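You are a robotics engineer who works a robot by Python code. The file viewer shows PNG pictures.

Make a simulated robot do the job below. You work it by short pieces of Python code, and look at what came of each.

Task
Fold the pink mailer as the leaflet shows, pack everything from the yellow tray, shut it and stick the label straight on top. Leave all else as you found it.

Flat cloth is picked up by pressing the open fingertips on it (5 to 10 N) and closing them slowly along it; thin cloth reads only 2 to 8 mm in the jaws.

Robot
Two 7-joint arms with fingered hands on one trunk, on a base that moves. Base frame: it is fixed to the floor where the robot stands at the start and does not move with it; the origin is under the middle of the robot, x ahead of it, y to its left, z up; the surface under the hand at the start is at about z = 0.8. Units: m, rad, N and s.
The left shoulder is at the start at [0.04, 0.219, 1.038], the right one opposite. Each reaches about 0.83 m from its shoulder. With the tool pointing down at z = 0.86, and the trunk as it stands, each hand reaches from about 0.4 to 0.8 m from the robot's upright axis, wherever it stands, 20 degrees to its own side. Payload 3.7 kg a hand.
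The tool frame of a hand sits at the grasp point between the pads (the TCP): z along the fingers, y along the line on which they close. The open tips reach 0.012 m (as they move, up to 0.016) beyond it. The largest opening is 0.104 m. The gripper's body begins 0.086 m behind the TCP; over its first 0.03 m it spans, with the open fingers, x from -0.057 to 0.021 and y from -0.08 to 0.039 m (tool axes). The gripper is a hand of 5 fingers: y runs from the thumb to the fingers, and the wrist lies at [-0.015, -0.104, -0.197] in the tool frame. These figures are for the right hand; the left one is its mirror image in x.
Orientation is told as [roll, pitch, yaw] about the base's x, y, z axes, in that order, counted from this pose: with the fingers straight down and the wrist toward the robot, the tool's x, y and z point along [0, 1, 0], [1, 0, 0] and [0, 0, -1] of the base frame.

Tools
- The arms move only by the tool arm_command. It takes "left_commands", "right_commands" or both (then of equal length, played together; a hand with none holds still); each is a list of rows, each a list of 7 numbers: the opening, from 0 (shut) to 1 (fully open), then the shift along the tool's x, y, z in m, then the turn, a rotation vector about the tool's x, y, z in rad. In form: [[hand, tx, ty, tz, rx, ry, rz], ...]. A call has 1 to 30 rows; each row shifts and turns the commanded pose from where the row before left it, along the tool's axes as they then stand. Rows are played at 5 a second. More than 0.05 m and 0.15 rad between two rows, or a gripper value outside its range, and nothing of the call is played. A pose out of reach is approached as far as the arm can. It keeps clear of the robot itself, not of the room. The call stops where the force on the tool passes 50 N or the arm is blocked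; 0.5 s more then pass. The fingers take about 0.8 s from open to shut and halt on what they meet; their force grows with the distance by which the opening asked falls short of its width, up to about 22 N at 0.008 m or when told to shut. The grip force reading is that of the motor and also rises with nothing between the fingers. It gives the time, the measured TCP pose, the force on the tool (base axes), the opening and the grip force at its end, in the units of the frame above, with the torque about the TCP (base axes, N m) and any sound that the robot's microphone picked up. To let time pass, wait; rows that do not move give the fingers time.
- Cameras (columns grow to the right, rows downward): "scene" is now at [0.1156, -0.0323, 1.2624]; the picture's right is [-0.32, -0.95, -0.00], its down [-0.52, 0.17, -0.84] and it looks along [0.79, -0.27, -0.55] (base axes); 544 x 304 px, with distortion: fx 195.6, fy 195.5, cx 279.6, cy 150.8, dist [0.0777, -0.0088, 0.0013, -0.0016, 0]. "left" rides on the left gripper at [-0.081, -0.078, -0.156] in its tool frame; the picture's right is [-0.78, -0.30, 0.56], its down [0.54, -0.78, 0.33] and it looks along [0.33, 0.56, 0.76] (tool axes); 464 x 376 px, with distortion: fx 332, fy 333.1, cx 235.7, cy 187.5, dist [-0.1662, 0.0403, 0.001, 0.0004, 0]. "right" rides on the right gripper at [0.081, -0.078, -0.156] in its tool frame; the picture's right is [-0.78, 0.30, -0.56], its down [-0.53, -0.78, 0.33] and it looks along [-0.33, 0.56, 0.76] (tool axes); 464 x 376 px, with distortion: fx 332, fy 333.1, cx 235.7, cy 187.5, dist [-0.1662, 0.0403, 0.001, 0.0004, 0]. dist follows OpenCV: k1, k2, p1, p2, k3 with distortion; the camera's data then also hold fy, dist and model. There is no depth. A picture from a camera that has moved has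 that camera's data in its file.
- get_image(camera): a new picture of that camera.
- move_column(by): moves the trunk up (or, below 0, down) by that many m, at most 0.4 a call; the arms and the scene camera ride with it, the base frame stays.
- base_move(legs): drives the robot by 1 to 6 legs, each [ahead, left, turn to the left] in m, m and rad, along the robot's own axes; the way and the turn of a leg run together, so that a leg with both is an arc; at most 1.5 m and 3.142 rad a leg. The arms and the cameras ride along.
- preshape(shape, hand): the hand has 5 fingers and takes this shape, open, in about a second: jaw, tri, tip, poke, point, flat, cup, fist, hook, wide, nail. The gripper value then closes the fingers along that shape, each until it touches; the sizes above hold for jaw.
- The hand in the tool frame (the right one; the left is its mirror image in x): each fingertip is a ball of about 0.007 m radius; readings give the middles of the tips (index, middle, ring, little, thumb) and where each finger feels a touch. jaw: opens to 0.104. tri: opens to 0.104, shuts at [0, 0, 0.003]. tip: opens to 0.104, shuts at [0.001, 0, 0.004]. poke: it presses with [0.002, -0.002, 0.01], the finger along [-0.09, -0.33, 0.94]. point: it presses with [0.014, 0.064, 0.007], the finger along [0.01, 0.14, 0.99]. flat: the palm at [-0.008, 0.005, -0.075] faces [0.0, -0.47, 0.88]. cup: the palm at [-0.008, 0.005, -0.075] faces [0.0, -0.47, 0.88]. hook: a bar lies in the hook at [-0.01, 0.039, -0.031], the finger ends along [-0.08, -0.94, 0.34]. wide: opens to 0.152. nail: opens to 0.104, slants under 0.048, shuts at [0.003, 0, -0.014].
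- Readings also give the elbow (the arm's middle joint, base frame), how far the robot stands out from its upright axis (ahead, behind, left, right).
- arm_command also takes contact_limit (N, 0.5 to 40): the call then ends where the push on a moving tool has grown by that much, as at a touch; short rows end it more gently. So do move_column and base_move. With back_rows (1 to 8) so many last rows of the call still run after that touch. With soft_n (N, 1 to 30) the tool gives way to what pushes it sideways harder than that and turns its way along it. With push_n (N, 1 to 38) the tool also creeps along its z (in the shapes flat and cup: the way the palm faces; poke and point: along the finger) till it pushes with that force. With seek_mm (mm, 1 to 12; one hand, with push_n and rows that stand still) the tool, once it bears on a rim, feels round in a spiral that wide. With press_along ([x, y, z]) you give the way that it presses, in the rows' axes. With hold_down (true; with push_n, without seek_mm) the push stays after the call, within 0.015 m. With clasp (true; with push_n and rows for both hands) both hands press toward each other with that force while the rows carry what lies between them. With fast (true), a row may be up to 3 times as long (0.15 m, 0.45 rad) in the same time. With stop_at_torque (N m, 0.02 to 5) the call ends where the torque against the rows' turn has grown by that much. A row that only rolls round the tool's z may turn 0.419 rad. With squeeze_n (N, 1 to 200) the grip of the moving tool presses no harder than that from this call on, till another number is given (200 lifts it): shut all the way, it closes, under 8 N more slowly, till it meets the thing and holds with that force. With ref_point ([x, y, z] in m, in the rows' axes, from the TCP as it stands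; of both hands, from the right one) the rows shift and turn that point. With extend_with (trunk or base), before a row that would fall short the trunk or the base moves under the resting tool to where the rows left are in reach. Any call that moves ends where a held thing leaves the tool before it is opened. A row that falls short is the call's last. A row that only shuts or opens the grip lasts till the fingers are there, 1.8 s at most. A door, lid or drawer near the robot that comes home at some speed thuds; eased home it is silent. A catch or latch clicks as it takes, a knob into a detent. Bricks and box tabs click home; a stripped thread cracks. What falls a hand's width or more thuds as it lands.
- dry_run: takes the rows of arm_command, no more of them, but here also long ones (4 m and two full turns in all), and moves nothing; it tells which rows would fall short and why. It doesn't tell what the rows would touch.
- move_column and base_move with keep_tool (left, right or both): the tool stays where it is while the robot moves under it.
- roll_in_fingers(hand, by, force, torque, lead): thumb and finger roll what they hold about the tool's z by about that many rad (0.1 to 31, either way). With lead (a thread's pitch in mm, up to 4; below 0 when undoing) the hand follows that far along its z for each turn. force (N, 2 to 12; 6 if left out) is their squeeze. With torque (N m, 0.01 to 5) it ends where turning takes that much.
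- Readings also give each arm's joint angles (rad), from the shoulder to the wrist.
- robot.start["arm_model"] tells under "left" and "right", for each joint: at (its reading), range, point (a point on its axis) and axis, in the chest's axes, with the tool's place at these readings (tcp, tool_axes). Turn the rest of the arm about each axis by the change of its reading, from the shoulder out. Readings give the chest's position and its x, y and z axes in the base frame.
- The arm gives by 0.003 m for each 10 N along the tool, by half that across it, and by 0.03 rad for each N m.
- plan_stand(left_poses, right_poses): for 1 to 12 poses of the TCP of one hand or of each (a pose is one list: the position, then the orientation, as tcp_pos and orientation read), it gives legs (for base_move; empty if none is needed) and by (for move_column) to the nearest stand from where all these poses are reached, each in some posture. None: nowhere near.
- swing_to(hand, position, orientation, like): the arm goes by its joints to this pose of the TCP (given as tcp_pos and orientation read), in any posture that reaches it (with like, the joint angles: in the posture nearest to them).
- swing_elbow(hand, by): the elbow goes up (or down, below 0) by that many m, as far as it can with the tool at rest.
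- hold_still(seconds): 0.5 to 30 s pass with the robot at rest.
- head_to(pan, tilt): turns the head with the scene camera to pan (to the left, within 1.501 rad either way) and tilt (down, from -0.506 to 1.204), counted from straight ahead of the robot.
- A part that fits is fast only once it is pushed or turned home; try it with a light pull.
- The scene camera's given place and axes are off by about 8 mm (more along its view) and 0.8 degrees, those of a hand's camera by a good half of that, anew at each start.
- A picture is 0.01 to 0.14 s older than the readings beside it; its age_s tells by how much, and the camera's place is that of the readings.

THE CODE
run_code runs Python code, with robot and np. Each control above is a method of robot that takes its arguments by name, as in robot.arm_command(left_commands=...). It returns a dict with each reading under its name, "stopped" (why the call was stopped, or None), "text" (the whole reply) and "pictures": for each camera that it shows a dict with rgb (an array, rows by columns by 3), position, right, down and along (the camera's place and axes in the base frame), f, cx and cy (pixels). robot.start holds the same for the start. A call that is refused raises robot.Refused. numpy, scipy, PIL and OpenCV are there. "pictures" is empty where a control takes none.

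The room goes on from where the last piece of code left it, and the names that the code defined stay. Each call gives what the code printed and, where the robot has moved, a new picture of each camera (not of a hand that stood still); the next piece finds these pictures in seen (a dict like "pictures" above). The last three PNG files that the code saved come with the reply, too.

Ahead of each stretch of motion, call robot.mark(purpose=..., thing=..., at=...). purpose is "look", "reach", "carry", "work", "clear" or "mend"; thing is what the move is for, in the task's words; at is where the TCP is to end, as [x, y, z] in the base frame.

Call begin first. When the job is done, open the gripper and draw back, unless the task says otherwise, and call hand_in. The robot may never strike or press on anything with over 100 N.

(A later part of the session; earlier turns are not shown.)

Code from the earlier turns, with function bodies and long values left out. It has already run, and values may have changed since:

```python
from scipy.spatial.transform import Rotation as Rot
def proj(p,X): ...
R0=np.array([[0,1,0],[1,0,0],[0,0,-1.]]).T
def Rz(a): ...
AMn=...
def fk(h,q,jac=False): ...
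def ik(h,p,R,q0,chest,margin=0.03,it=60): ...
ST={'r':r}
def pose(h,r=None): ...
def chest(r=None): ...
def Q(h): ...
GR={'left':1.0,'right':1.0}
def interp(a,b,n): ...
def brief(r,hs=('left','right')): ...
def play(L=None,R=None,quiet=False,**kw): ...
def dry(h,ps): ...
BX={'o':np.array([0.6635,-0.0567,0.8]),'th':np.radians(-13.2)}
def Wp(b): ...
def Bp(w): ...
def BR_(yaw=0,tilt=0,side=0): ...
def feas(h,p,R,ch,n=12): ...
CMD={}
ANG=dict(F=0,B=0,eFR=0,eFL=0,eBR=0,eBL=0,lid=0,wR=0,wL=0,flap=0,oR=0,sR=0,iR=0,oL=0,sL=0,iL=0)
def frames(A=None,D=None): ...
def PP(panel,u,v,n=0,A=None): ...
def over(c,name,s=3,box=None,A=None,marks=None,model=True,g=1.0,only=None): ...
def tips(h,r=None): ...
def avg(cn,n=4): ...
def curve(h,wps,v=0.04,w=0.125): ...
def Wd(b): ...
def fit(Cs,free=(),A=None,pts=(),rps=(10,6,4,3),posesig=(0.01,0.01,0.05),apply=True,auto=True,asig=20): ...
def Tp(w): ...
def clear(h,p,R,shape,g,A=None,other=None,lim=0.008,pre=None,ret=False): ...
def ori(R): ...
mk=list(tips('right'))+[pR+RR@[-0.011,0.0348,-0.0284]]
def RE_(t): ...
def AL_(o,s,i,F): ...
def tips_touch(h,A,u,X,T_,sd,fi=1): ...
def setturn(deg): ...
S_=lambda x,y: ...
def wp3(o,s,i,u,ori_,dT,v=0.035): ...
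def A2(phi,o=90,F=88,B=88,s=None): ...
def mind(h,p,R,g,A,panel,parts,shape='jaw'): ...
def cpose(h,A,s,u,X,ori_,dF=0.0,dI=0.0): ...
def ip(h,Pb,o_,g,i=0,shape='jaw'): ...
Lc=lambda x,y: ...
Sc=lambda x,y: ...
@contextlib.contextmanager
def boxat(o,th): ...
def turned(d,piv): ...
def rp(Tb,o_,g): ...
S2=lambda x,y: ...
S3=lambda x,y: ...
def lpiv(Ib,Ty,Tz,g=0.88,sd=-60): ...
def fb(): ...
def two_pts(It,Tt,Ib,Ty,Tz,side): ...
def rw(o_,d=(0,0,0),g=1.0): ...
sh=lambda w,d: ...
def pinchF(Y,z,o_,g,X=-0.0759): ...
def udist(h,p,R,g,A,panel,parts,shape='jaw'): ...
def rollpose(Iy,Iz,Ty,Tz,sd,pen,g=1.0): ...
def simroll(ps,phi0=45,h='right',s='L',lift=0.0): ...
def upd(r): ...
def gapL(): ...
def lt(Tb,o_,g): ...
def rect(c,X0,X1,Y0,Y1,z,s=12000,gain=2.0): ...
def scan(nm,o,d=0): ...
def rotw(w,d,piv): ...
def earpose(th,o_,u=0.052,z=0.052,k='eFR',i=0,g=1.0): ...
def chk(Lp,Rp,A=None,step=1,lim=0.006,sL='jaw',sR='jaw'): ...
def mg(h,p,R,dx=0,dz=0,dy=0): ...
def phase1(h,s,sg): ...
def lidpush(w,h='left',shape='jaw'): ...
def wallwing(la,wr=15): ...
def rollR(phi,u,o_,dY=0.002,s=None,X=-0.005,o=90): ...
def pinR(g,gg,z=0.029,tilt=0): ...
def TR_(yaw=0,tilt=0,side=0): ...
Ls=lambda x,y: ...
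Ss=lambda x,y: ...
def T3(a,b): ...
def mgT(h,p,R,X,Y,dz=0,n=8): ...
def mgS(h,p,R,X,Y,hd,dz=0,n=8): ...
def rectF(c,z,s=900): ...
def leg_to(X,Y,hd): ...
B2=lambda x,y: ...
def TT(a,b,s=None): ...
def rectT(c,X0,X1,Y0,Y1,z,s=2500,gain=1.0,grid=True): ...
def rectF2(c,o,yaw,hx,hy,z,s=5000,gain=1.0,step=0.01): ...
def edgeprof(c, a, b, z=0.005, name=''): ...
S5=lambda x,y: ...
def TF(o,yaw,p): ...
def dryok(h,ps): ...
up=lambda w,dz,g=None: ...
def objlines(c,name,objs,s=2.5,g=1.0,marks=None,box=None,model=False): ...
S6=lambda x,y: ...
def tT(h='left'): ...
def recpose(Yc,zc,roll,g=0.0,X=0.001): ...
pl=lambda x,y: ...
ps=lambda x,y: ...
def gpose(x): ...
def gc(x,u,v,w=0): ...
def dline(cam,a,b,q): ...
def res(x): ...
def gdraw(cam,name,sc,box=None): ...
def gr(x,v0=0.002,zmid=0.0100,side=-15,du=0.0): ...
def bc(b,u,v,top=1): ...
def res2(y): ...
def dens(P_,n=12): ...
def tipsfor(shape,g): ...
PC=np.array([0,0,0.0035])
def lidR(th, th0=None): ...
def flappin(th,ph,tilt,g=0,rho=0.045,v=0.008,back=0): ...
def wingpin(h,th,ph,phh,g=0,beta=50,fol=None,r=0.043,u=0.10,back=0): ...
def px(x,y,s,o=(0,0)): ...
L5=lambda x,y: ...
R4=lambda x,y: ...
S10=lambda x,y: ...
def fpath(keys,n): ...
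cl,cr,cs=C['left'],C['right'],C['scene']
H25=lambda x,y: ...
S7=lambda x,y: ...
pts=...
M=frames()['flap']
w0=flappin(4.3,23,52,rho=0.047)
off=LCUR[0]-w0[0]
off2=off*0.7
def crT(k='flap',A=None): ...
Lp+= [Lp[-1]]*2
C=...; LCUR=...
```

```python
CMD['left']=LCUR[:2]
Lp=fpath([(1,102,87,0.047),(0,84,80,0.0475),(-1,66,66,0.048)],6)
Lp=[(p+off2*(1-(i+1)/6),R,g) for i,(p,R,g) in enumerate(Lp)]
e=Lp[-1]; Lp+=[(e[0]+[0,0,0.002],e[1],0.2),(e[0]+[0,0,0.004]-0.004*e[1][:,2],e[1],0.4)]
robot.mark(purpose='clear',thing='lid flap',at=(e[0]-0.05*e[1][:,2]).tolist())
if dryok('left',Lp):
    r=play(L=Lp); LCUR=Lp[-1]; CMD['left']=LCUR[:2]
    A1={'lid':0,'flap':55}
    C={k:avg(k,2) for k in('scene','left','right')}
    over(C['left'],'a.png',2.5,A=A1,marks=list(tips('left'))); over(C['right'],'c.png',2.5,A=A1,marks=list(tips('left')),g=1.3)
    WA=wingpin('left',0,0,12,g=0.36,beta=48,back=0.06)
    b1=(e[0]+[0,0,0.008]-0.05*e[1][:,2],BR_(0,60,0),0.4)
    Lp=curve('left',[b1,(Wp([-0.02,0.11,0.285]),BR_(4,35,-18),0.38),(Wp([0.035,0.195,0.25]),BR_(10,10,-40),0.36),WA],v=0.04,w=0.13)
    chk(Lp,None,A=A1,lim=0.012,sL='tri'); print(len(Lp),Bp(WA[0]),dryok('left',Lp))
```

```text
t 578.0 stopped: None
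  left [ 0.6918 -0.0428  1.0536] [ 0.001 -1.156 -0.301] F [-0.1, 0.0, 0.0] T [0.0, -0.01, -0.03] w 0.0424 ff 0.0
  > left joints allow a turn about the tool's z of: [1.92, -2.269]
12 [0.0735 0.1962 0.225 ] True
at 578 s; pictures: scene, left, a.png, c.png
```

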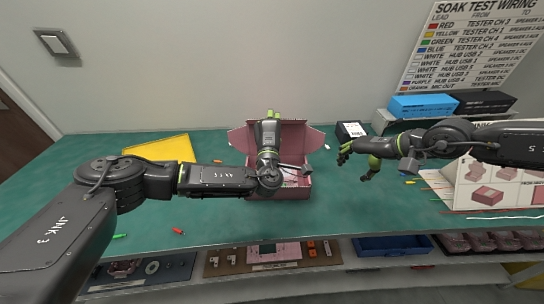

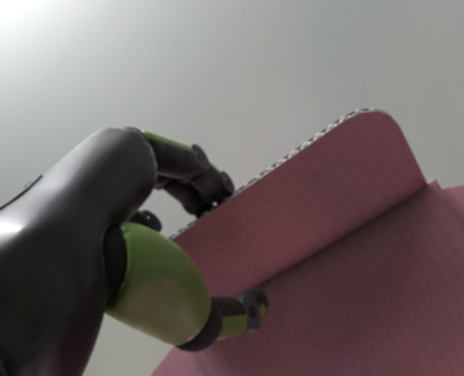

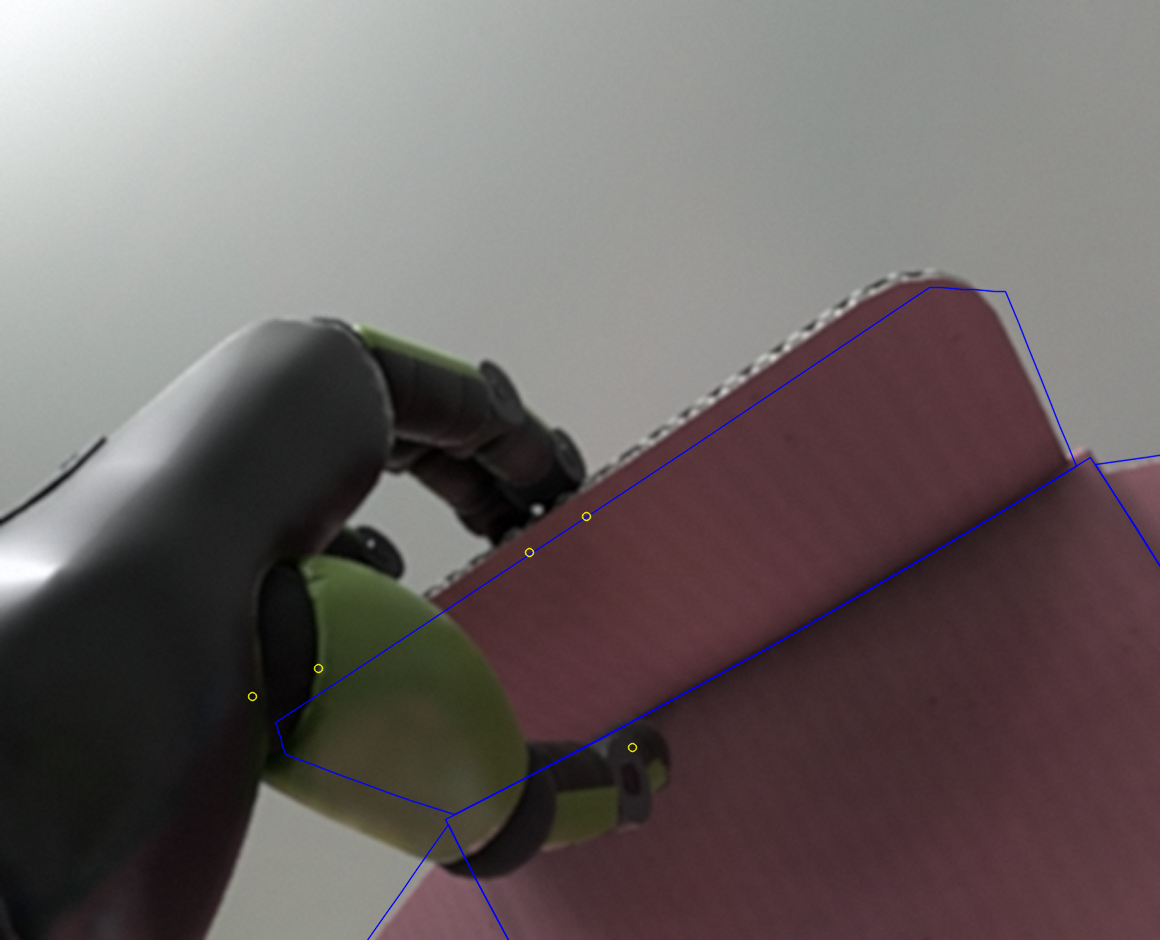

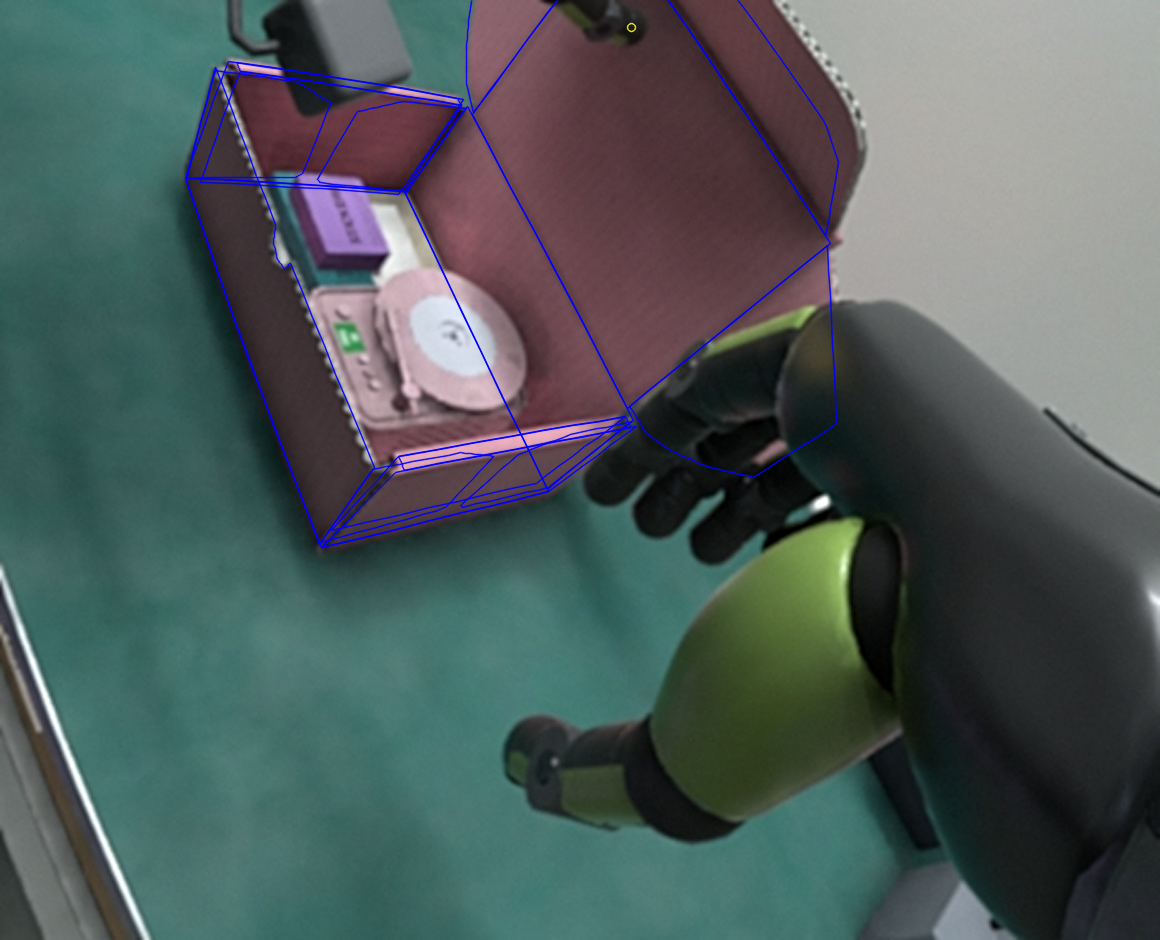

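```python
ANG.update(lid=-2.0,flap=47)
WAL=wingpin('left',-2,0,12,g=0.36,beta=48,back=0.06); WAR=wingpin('right',-2,15,24,g=0.36,beta=48,back=0.06)
def wseq(h):
    w0=0 if h=='left' else 15
    return [wingpin(h,-2,w0,w0+10,beta=48),wingpin(h,0,30,55,beta=48),wingpin(h,0,60,62,beta=48),wingpin(h,0,92,63,beta=48),wingpin(h,25,92,63,beta=48,fol=14),wingpin(h,48,92,63,beta=48,fol=27),wingpin(h,48,92,63,beta=48,fol=27,back=0.06)]
CMD['right']=None
Rp=curve('right',[(Wp([-0.02,-0.225,0.225]),BR_(8,5,24),0.4),WAR],v=0.035,w=0.13)
r=dry('right',Rp+wseq('right'))
Lp=curve('left',[b1,(Wp([-0.02,0.11,0.285]),BR_(4,35,-18),0.38),(Wp([0.035,0.195,0.25]),BR_(10,10,-40),0.36),WAL],v=0.04,w=0.13)
r=dry('left',Lp+wseq('left'))
print(Q('right'),Q('left'),ST['r']['right_elbow'],ST['r']['left_elbow'])
for th,fol in ((25,14),(40,22),(45,27),(48,27),(48,35),(52,38)):
    A={'lid':th,'wL':92,'wR':92,'flap':47}
    l=wingpin('left',th,92,63,beta=48,fol=fol); r_=wingpin('right',th,92,63,beta=48,fol=fol)
    print(th,fol,clear('left',l[0],l[1],'tri',0.25,A=A,other=(r_[0],r_[1],'tri',0),lim=0.014))
```

```text
right right hand would fall short: row 5, 6, 7, 8, 9, 10, 11, 12 (row 5: joint 3, 7 at its end (1 is at the shoulder); short by 0.016 m and 0.122 rad; another posture of the arm reaches the last pose; with extend_with the robot looks for a place from which the rows are in reach)
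right fingertips at the last pose, as now bent (base frame): [[0.552, -0.171, 0.954], [0.547, -0.175, 0.938], [0.538, -0.179, 0.923], [0.523, -0.186, 0.915], [0.539, -0.103, 0.935]]
left every row is in reach
left fingertips at the last pose, as now bent (base frame): [[0.638, 0.119, 0.955], [0.636, 0.126, 0.939], [0.566, 0.14, 0.936], [0.56, 0.147, 0.927], [0.599, 0.081, 0.936]]
[ 2.314  1.004 -2.552  1.977 -1.203  0.33   3.007] [ 1.354  0.311 -1.803  1.62  -0.506 -1.461  1.89 ] [0.1043, -0.37, 1.3044] [0.4923, 0.3211, 1.1263]
25 14 thumb2/wL+ 4, thumb3/wL+ 6, index3/wL- 7, middle3/wL- 13
40 22 thumb2/wL+ 5, thumb3/wL+ 6, index3/wL- 7, middle3/wL- 13
45 27 thumb2/wL+ 5, thumb3/wL+ 6, index3/wL- 7, middle3/wL- 13
48 27 thumb2/wL+ 5, thumb3/wL+ 6, index3/wL- 7, middle3/wL- 13, thumb1/flap+ 14
48 35 thumb2/wL+ 5, thumb3/wL+ 6, index3/wL- 7, little2/oL- 9, little2/sL- 10, little3/oL- 10, little3/sL- 11, middle3/wL- 13
52 38 thumb2/wL+ 5, little2/oL- 5, little2/sL- 6, thumb3/wL+ 6, little3/oL- 6, index3/wL- 7, little3/sL- 7, ring2/oL- 7, ring2/sL- 7, ring3/oL- 8, ring3/sL- 8, little2/eFL- 10, little3/F- 10, little3/F+ 10, little3/eFL- 10, little2/F+ 11, ring3/F- 12, ring2/iL+ 12, ring3/F+ 12, little2/iL+ 12, ring2/eFL- 13, middle3/wL- 13, ring3/iL+ 13, little3/iL+ 13, ring3/eFL- 13
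at 578 s; pictures: scene
```

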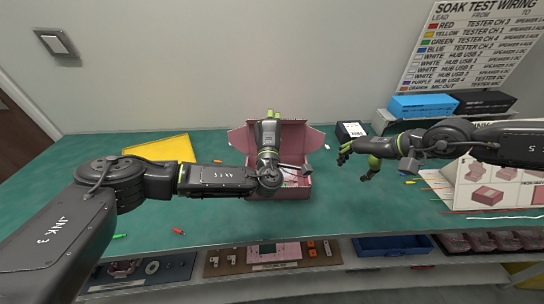

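```python
ch=chest()
SW=(Wp([0.0,-0.235,0.245]),WAR[1])
f=feas('right',SW[0],SW[1],ch,10); print(f[0],f[1].round(2),Tp(f[2]))
fl=feas('left',WAL[0],WAL[1],ch,10); print(fl[0],fl[1].round(2),Tp(fl[2]))
print(AMn['right']['rng'].round(2).tolist())
```

```text
0.8270042210805411 [ 0.84  0.82 -0.55  1.69  1.01 -1.08  1.21] [-0.2059 -0.3985  0.2581]
1.1381357026483985 [ 1.19  0.74 -1.01  1.21  1.44 -0.81  0.83] [-0.0799  0.4587  0.3131]
[[-1.15, 2.97], [-0.4, 2.57], [-2.57, 2.57], [0.03, 2.51], [-2.86, 2.86], [-2.01, 2.01], [-3.0, 3.0]]
at 578 s; pictures: none, as the robot has not moved
```

```python
def fkw(h,q):
    pp,RR,pts,J=fk(h,q,True); return ch[0]+ch[1]@pp,ch[1]@RR,(ch[1]@pts.T).T+ch[0]
q0=np.array(Q('right'))
for like in ([1.19,0.74,-1.01,1.4,1.2,-0.9,1.1],[1.35,0.8,-1.3,1.7,0.8,-0.6,1.4]):
    q1,e,_=ik('right',SW[0],SW[1],like,ch); print(q1.round(2),e)
    for t in np.linspace(0,1,7):
        p,R,pts=fkw('right',q0+(q1-q0)*t); print('  ',Bp(p).round(3),'z',(Rz(-BX['th'])@R[:,2]).round(2),'elb',Tp(pts[3]).round(2),clear('right',p,R,'jaw',0.53,other=(LCUR[0],LCUR[1],'tri',0.4),lim=0.04))
```

```text
[ 1.09  0.99 -0.96  1.69  1.12 -0.87  1.35] 0.00020546000088604203
   [-0.127 -0.212  0.21 ] z [ 0.11  0.13 -0.99] elb [-0.24 -0.43  0.5 ] 
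   [-0.09  -0.142  0.266] z [ 0.23  0.43 -0.87] elb [-0.22 -0.43  0.48] 
   [-0.044 -0.119  0.322] z [ 0.37  0.61 -0.7 ] elb [-0.21 -0.43  0.45] 
   [ 0.002 -0.14   0.351] z [ 0.51  0.64 -0.58] elb [-0.2  -0.43  0.42] 
   [ 0.032 -0.183  0.339] z [ 0.56  0.6  -0.58] elb [-0.2  -0.43  0.38] 
   [ 0.033 -0.22   0.294] z [ 0.47  0.59 -0.65] elb [-0.2  -0.43  0.35] 
   [-0.    -0.235  0.245] z [ 0.26  0.68 -0.69] elb [-0.21 -0.43  0.32] 
[ 1.32  1.05 -1.29  1.69  1.19 -0.73  1.44] 1.5002674311755902e-05
   [-0.127 -0.212  0.21 ] z [ 0.11  0.13 -0.99] elb [-0.24 -0.43  0.5 ] 
   [-0.094 -0.155  0.258] z [ 0.2   0.41 -0.89] elb [-0.23 -0.43  0.48] 
   [-0.05  -0.138  0.306] z [ 0.33  0.59 -0.74] elb [-0.22 -0.43  0.46] 
   [-0.007 -0.157  0.331] z [ 0.45  0.63 -0.63] elb [-0.21 -0.43  0.43] 
   [ 0.022 -0.194  0.322] z [ 0.5   0.61 -0.61] elb [-0.21 -0.44  0.41] 
   [ 0.026 -0.225  0.286] z [ 0.44  0.61 -0.66] elb [-0.21 -0.44  0.38] 
   [-0.    -0.235  0.245] z [ 0.26  0.68 -0.69] elb [-0.22 -0.44  0.36]
at 578 s; pictures: none, as the robot has not moved
```

```python
CMD['left']=LCUR[:2]
Lp=curve('left',[b1,(Wp([-0.02,0.11,0.285]),BR_(4,35,-18),0.38),(Wp([0.035,0.195,0.25]),BR_(10,10,-40),0.36),WAL],v=0.04,w=0.13)
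chk(Lp,None,lim=0.008,sL='tri')
robot.mark(purpose='reach',thing='lid wings of the pink mailer',at=wingpin('left',-2,0,10,beta=48)[0].tolist())
r=play(L=Lp); LCUR=WAL
robot.mark(purpose='reach',thing='lid wings of the pink mailer',at=wingpin('right',-2,15,25,beta=48)[0].tolist())
r=upd(robot.preshape(shape='tri',hand='right')); GR['right']=1.0
q1,e,_=ik('right',SW[0],SW[1],[1.19,0.74,-1.01,1.4,1.2,-0.9,1.1],chest())
r=upd(robot.swing_to(hand='right',position=SW[0].tolist(),orientation=list(map(float,ori(SW[1]))),like=q1.tolist())); brief(r); CMD['right']=None
RCUR=(SW[0],SW[1],1.0); print(Q('right'),Q('left'),Bp(pose('right')[0]))
C={k:avg(k,2) for k in('scene','left','right')}; mk=list(tips('left'))+list(tips('right'))
over(C['left'],'a.png',2.5,marks=mk); over(C['scene'],'b.png',7,(180,60,380,220),marks=mk); over(C['right'],'c.png',2.5,marks=mk,g=1.2)
```

```text
t 581.5 stopped: None
  left [0.788  0.1241 1.0264] [-0.822  0.064 -0.086] F [-0.8, 0.2, 0.7] T [0.01, 0.01, 0.0] w 0.0386 ff 0.1
  > left joints allow a turn about the tool's z of: [1.047, -1.396]
Traceback (most recent call last):
  File "code297", line 9, in <module>
    r=upd(robot.swing_to(hand='right',position=SW[0].tolist(),orientation=list(map(float,ori(SW[1]))),like=q1.tolist())); brief(r); CMD['right']=None
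          ~~~~~~~~~~~~~~^^^^^^^^^^^^^^^^^^^^^^^^^^^^^^^^^^^^^^^^^^^^^^^^^^^^^^^^^^^^^^^^^^^^^^^^^^^^^^^^^^^^^^^^^^^^^^^
Refused: -24.049438164053154 is not a number from -6.98132 to 6.98132
at 583 s; pictures: scene, right, left
```

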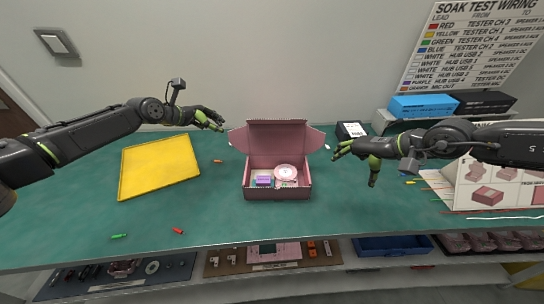

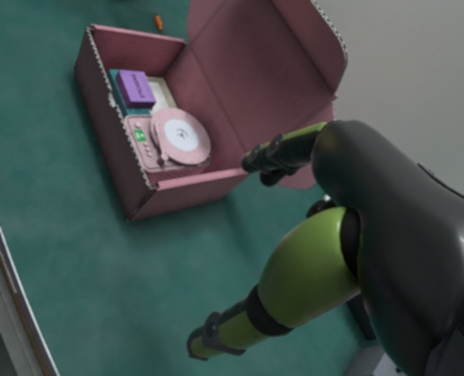

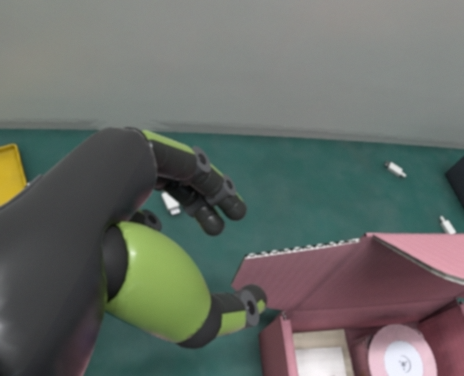

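```python
def rpy(R): return Rot.from_matrix(R@R0.T).as_euler('xyz').tolist()
print(rpy(pose('left')[1]),ST['r']['left_orientation'])
q1,e,_=ik('right',SW[0],SW[1],[1.19,0.74,-1.01,1.4,1.2,-0.9,1.1],chest())
r=upd(robot.swing_to(hand='right',position=SW[0].tolist(),orientation=rpy(SW[1]),like=q1.tolist())); brief(r); CMD['right']=None
RCUR=(SW[0],SW[1],1.0); print(Q('right'),Q('left'),Bp(pose('right')[0]))
C={k:avg(k,2) for k in('scene','left','right')}; mk=list(tips('left'))+list(tips('right'))
over(C['left'],'a.png',2.5,marks=mk); over(C['scene'],'b.png',7,(180,60,380,220),marks=mk); over(C['right'],'c.png',2.5,marks=mk,g=1.2)
```

```text
[-0.8219999999999998, 0.06400000000000006, -0.08599999999999997] [-0.822, 0.064, -0.086]
t 588.2 stopped: None
  left [0.7876 0.1246 1.0266] [-0.822  0.064 -0.086] F [0.5, -0.3, 0.4] T [-0.03, 0.01, 0.0] w 0.0386 ff 0.0
  right [ 0.5861 -0.2663  1.0466] [ 0.808  0.06  -0.718] F [0.2, -0.3, 0.1] T [-0.02, 0.01, -0.01] w 0.0971 ff 0.1
[ 1.072  0.995 -0.934  1.7    1.119 -0.878  1.351] [ 1.534  0.806 -1.634  1.232  1.806 -0.541  0.833] [ 0.0001 -0.2357  0.2447]
at 589 s; pictures: scene, right, a.png, b.png, c.png
```

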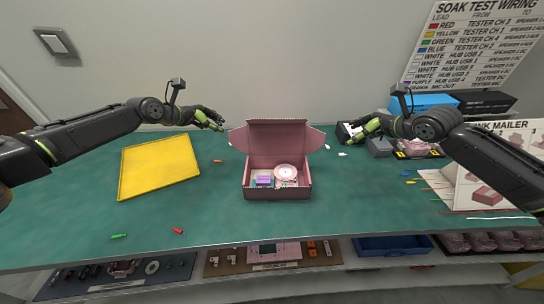

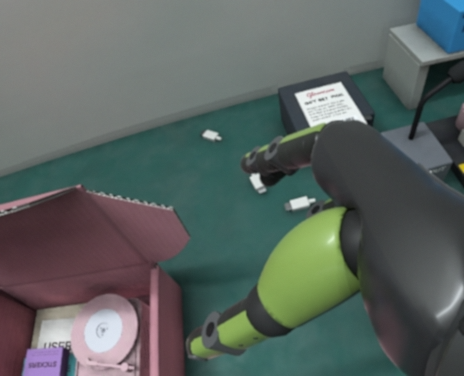

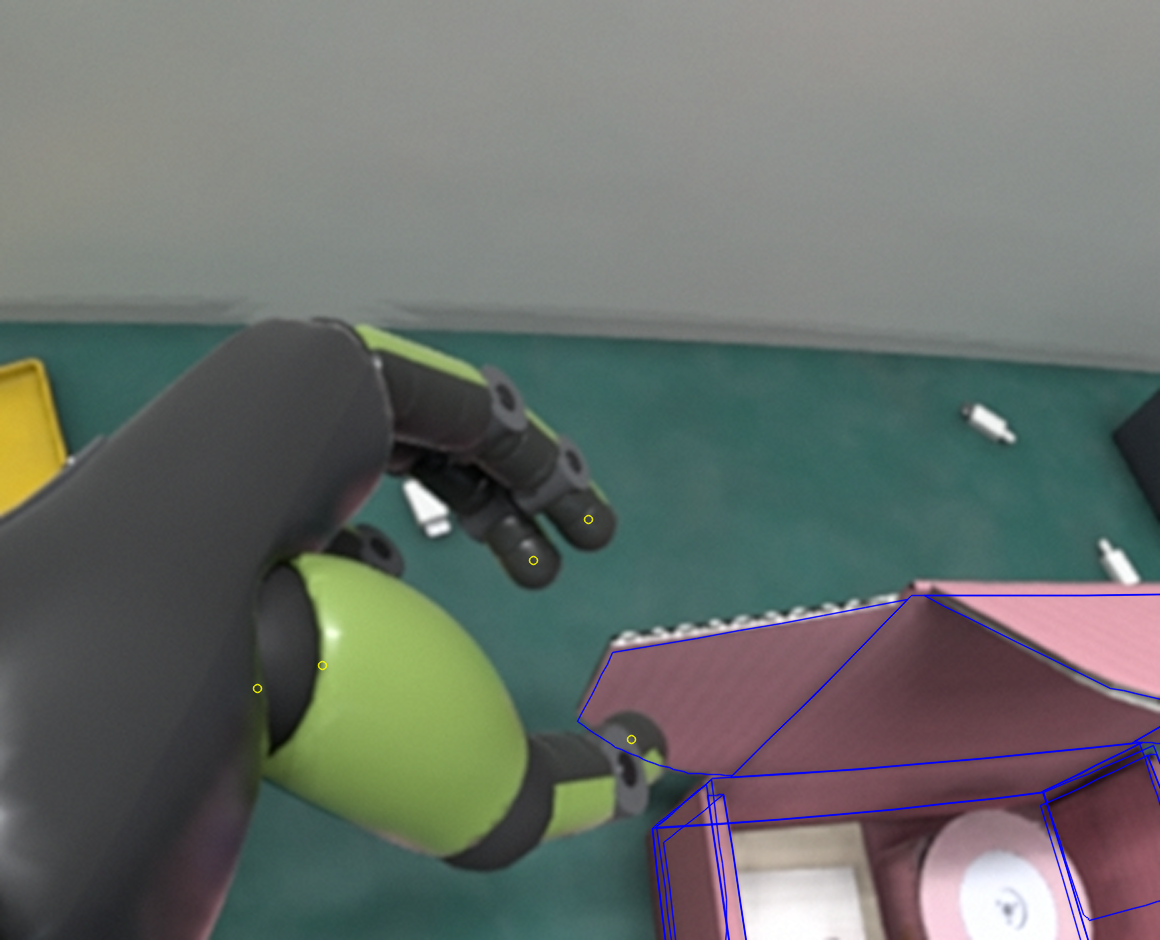

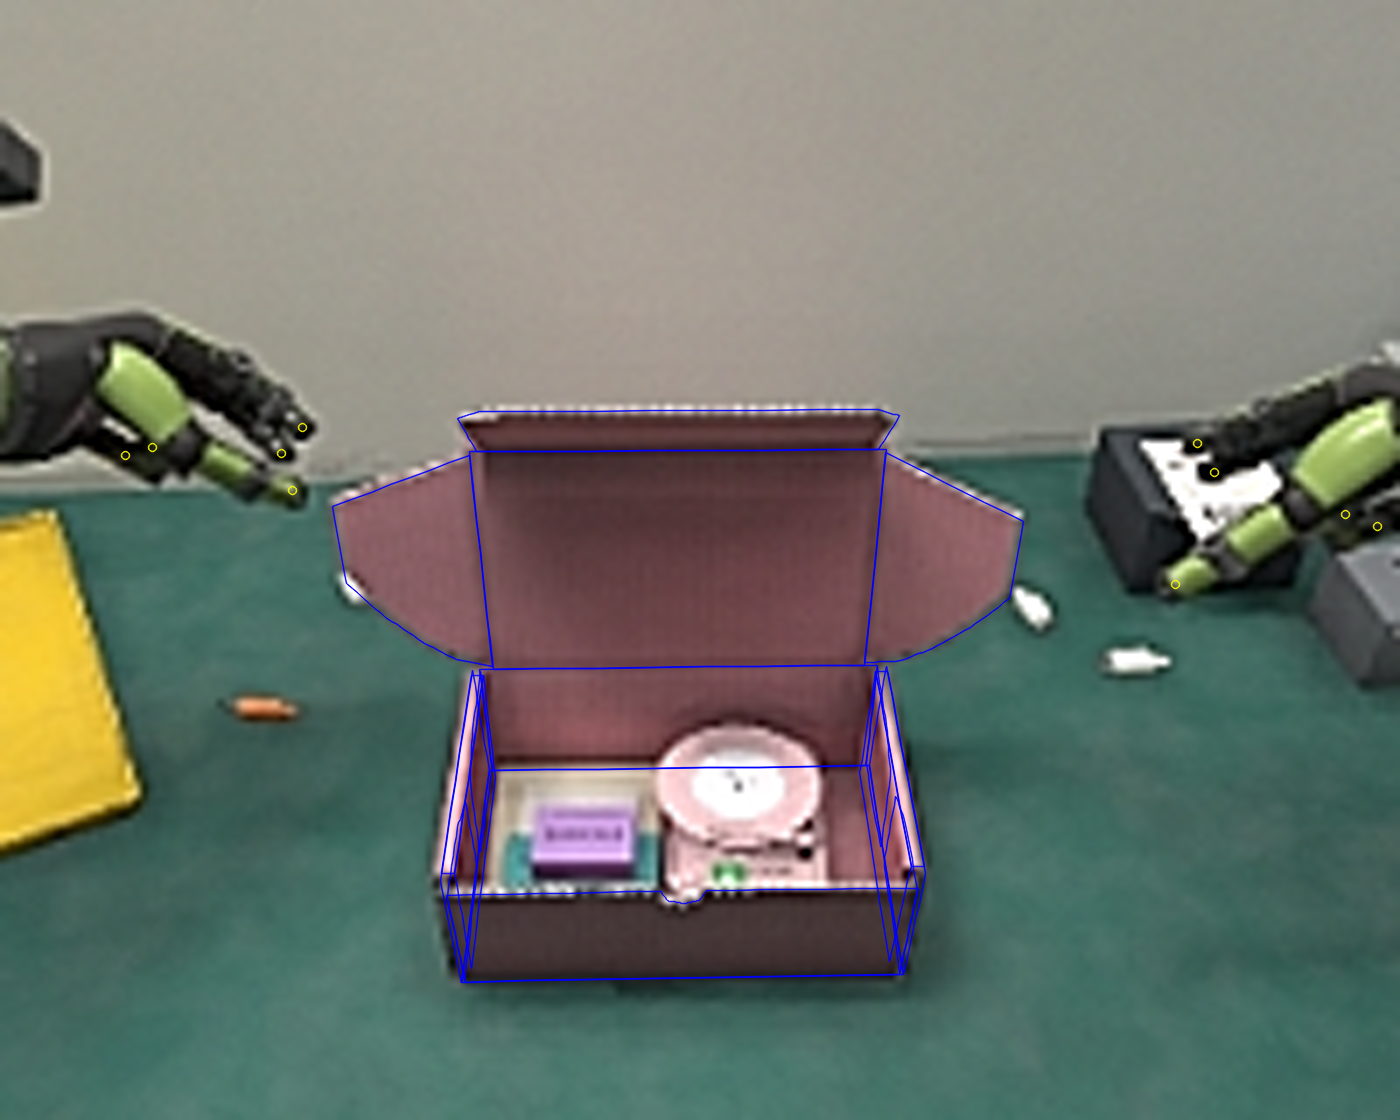

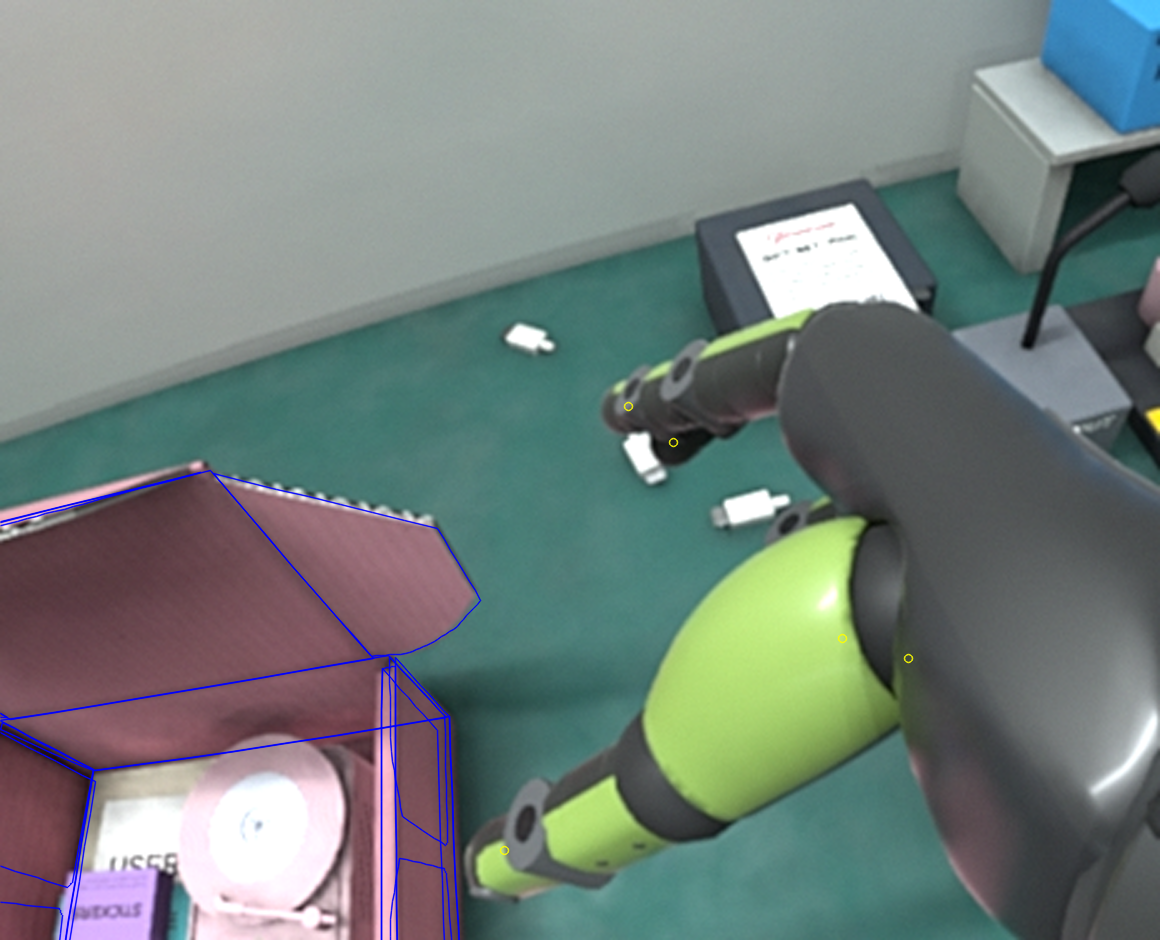

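```python
CLAB=[C['right'],C['scene']]
BE=48
PLw=wingpin('left',-2,-0.5,10,g=0.36,beta=BE); PRw=wingpin('right',-2,14.7,23,g=0.36,beta=BE)
CMD['left']=LCUR[:2]; CMD['right']=None
WAR=wingpin('right',-2,14.7,23,g=0.38,beta=BE,back=0.055)
Rp=curve('right',[(WAR[0]+Wd([-0.012,-0.01,0.004]),WAR[1],0.5),wingpin('right',-2,14.7,23,g=0.36,beta=BE,back=0.04),PRw],v=0.018)
Lp=[LCUR]*(len(Rp)-5)+interp(LCUR,PLw,5)
chk(Lp,Rp,lim=0.006,sL='tri',sR='tri'); print(len(Rp))
if dryok('right',Rp+wseq('right')[1:]) and dryok('left',Lp+wseq('left')[1:]):
    r=play(L=Lp,R=Rp); LCUR,RCUR=PLw,PRw; CMD['left'],CMD['right']=LCUR[:2],RCUR[:2]
    if not r.get('left_touch') and not r.get('right_touch'):
        LCUR,RCUR=PLw[:2]+(0.0,),PRw[:2]+(0.0,)
        r=play(L=[PLw[:2]+(0.14,),LCUR],R=[PRw[:2]+(0.14,),RCUR],squeeze_n=16)
    C={k:avg(k,2) for k in('scene','left','right')}; mk=list(tips('left'))+list(tips('right'))
    over(C['left'],'a.png',2.5,marks=mk); over(C['scene'],'b.png',7,(180,60,380,220),marks=mk); over(C['right'],'c.png',2.5,marks=mk,g=1.2)
```

```text
8
t 593.2 stopped: None
  left [0.781  0.0815 0.9862] [-0.825  0.071 -0.118] F [0.2, 0.7, -0.2] T [0.05, 0.04, 0.01] w 0.0386 ff 0.0
  right [ 0.6816 -0.2054  0.9865] [ 0.816  0.068 -0.697] F [-0.6, 0.9, 0.7] T [0.01, -0.01, -0.01] w 0.036 ff 0.1
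  > left joints allow a turn about the tool's z of: [1.047, -1.222]
  > right joints allow a turn about the tool's z of: [1.571, -0.349]
t 595.9 stopped: None
  left [0.7817 0.0806 0.9854] [-0.825  0.071 -0.118] F [-0.9, -2.0, -0.4] T [-0.05, 0.02, -0.01] w 0.0053 ff 16.1
  right [ 0.6816 -0.2057  0.9863] [ 0.816  0.068 -0.697] F [0.9, 0.3, 0.3] T [0.02, 0.02, 0.0] w 0.0007 ff 16.5
  > left_mean force: [0.02, -0.3, -0.08]
  > left_touch: [[-0.0076, 0.0009, 0.0025], [0.0099, 0.0037, 0.001], -, -, [-0.0017, -0.0004, 0.0023]]
  > right_mean force: [0.35, 0.03, -0.11]
  > right_touch: [[0.0084, -0.0007, 0.0029], [-0.0091, 0.0033, 0.0033], -, -, [0.0, -0.0021, 0.003]]
  > left joints allow a turn about the tool's z of: [1.047, -1.222]
  > right joints allow a turn about the tool's z of: [1.571, -0.349]
at 596 s; pictures: scene, right, left, a.png, b.png, c.png
```

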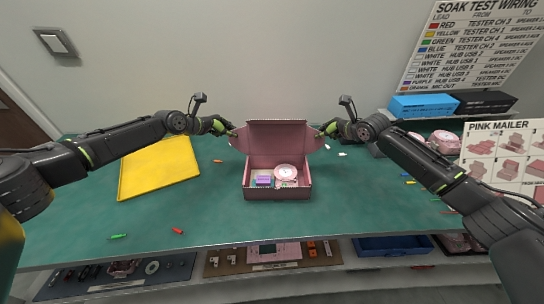

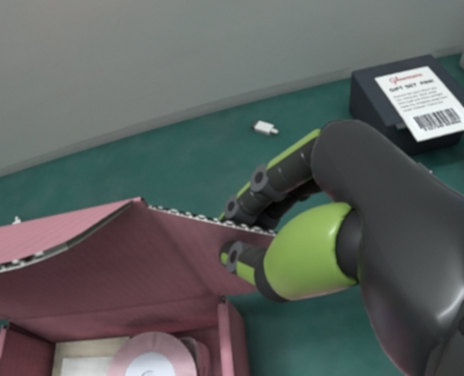

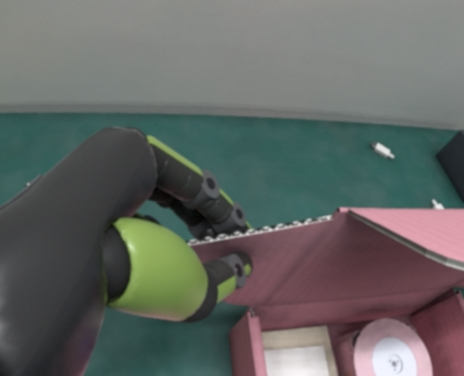

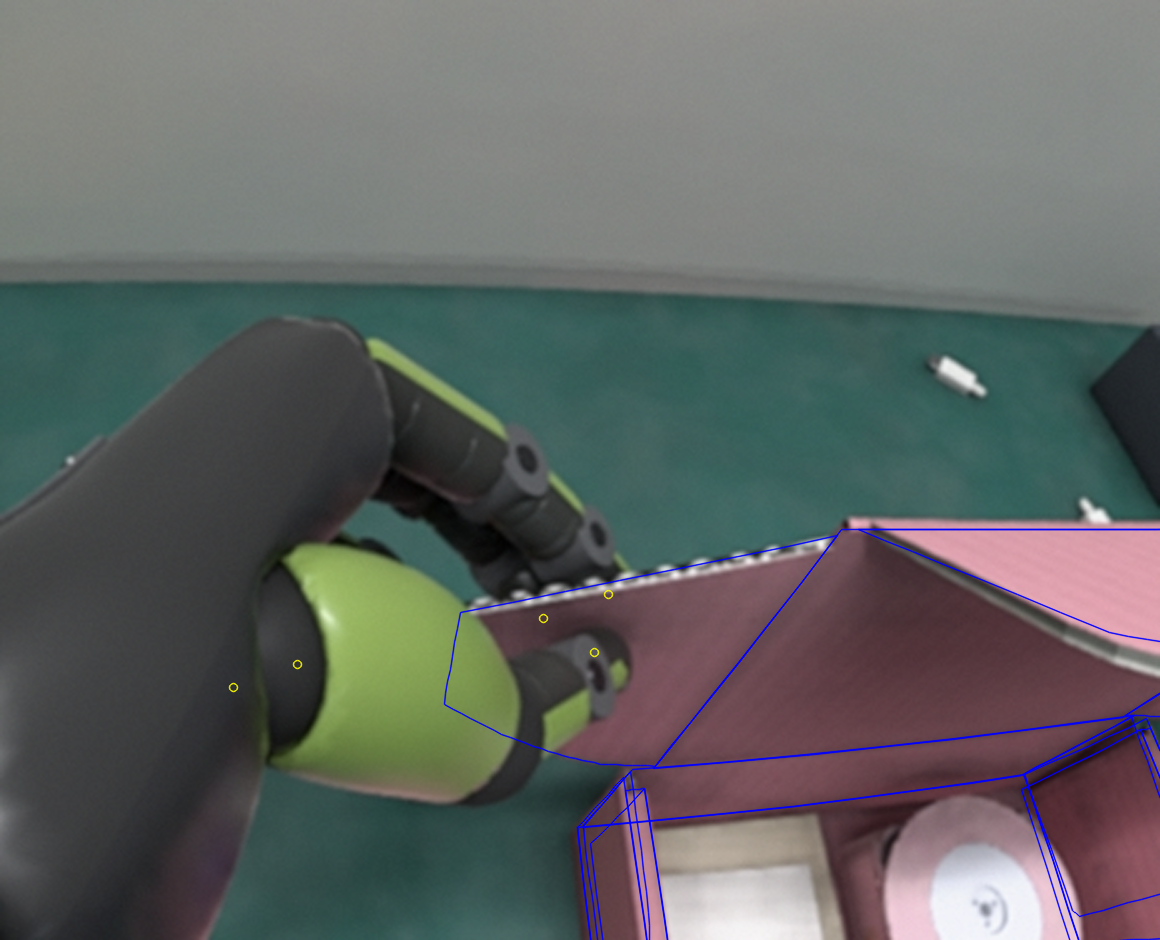

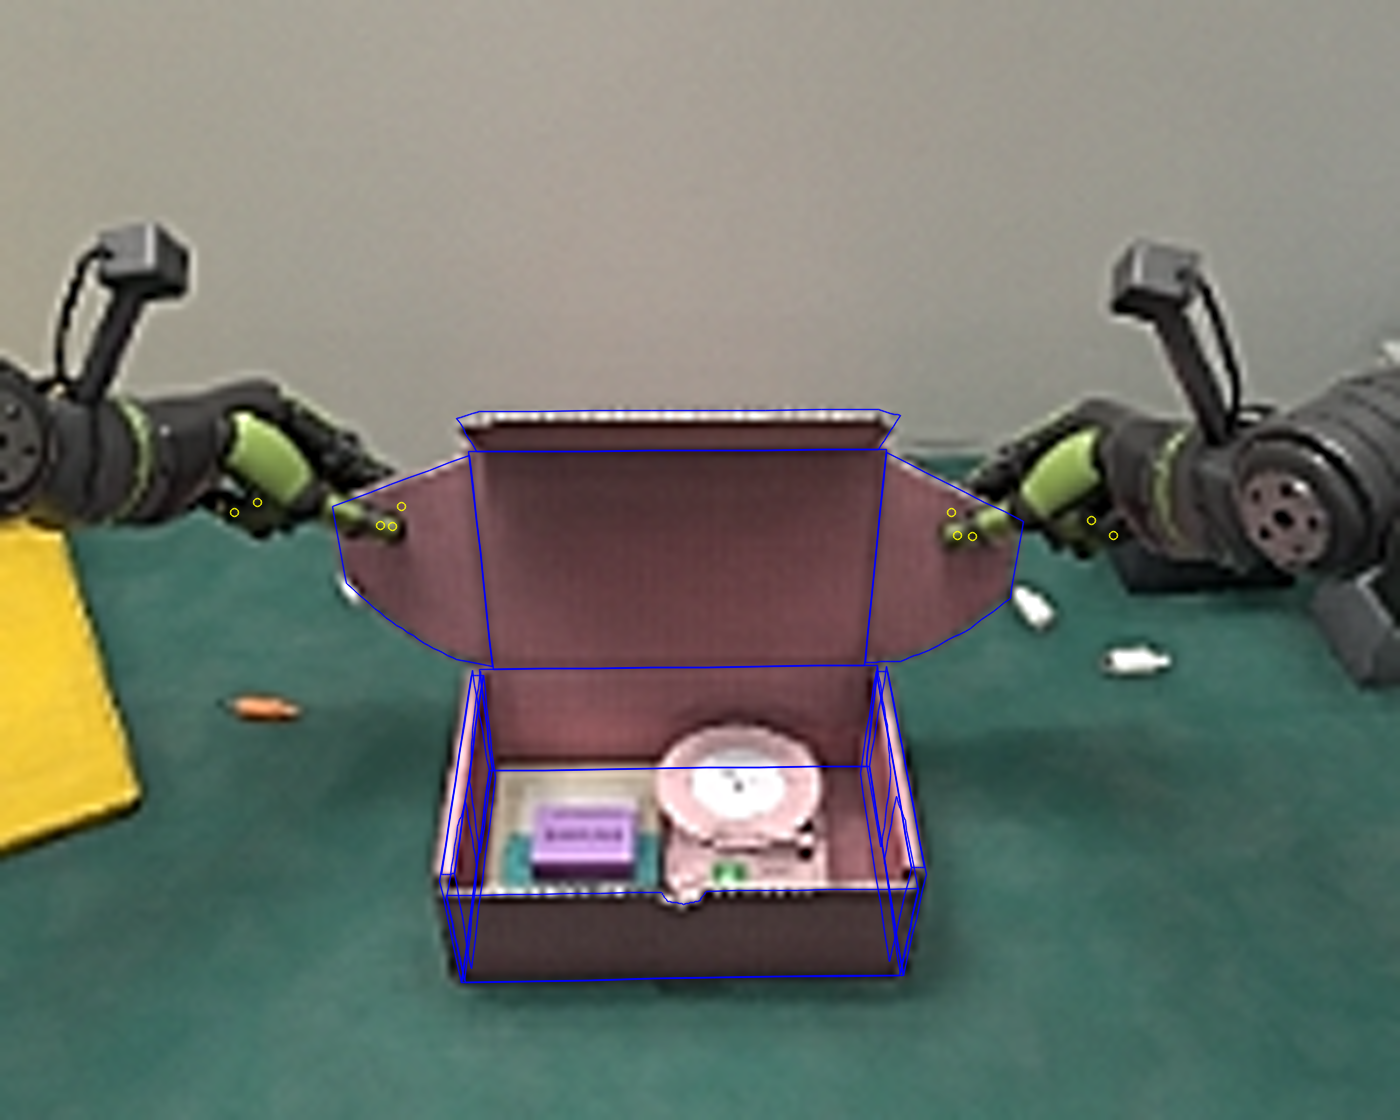

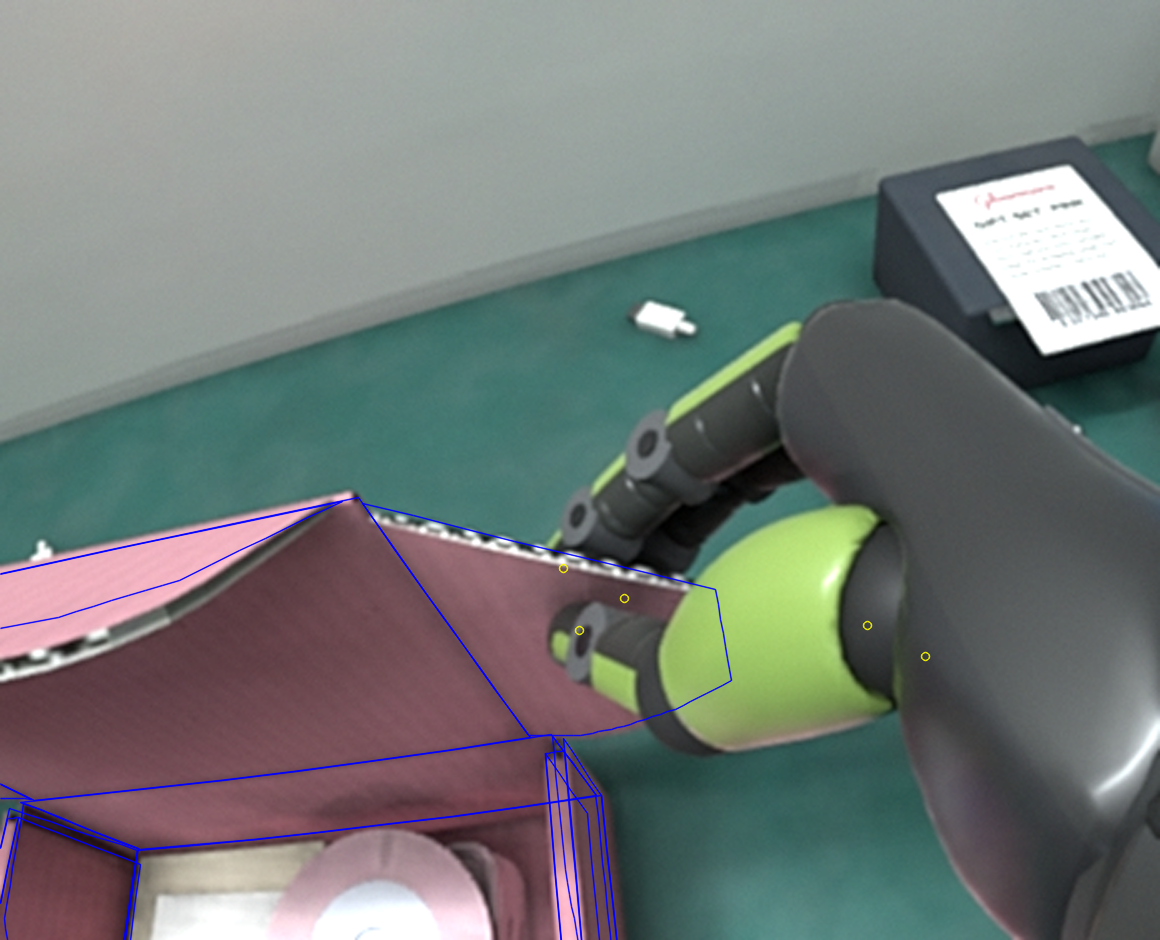

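```python
CLAB.append(C['right']); ANG['flap']=51
def wpath(h,keys,n,dz=0):
    K=np.array(keys,float); t=np.linspace(0,len(K)-1,n+1)[1:]; out=[]
    for x in t:
        th,ph,phh,fol,rr,uu=[np.interp(x,np.arange(len(K)),K[:,j]) for j in range(6)]
        out.append(wingpin(h,th,ph,phh,beta=BE,fol=fol,r=rr,u=uu))
    return out
CMD['left'],CMD['right']=LCUR[:2],RCUR[:2]
Lp=wpath('left',[(-2,-0.5,10,-2,.043,.1),(-2,9,29,-2,.0428,.0998),(-2,21,46,-2,.0426,.0996),(-2,35,58,-2,.0426,.0995),(-2,50,63,-2,.0427,.0995)],13)
Rp=wpath('right',[(-2,14.7,23,-2,.043,.1),(-2,18,35,-2,.0428,.0998),(-2,24,47,-2,.0426,.0996),(-2,35,58,-2,.0426,.0995),(-2,50,63,-2,.0427,.0995)],13)
Lp+=[Lp[-1]]*2; Rp+=[Rp[-1]]*2
def look3(A1,g=1.2):
    global C
    C={k:avg(k,2) for k in('scene','left','right')}; mk=list(tips('left'))+list(tips('right'))
    over(C['left'],'a.png',2.5,A=A1,marks=mk); over(C['scene'],'b.png',7,(180,80,380,240),A=A1,marks=mk); over(C['right'],'c.png',2.5,A=A1,marks=mk,g=g)
if dryok('left',Lp) and dryok('right',Rp):
    robot.mark(purpose='work',thing='fold the lid wings in',at=wingpin('left',-2,92,63,beta=BE)[0].tolist())
    r=play(L=Lp,R=Rp,contact_limit=14); LCUR,RCUR=Lp[-1],Rp[-1]; fb()
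    look3({'wL':49,'wR':49})
```

```text
t 599.1 stopped: None
  left [0.7429 0.0762 0.9869] [-0.783  0.029  0.807] F [1.2, 2.6, -1.0] T [-0.01, -0.05, -0.03] w 0.0035 ff 16.5
  right [ 0.6635 -0.1857  0.9891] [ 0.777  0.034 -1.399] F [0.0, -2.4, 0.4] T [-0.04, -0.07, 0.03] w 0.0 ff 15.7
  > left_mean force: [1.19, 2.65, -2.07]
  > left_touch: [[-0.0072, 0.0013, 0.0026], [0.0083, 0.005, 0.0016], -, -, [-0.0012, -0.0011, 0.0034]]
  > right_mean force: [-0.44, -2.65, 0.12]
  > right_touch: [[0.0072, 0.0009, 0.0028], [-0.0093, 0.0032, 0.0028], -, -, [-0.0002, -0.0002, 0.0034]]
  > left joints allow a turn about the tool's z of: [1.745, -2.269]
  > right joints allow a turn about the tool's z of: [2.269, -6.283]
FL [ 0.4  2.8 -1. ] FR [ 0.7 -2.3  0.4]
 cL [[0.0571, 0.1357, 0.1882], [0.0482, 0.144, 0.1778], None, None, [0.0527, 0.1351, 0.1834]] 
 cR [[0.0575, -0.1338, 0.1902], [0.0478, -0.1408, 0.1786], None, None, [0.0526, -0.1348, 0.1846]]
at 599 s; pictures: scene, right, left, a.png, b.png, c.png
```

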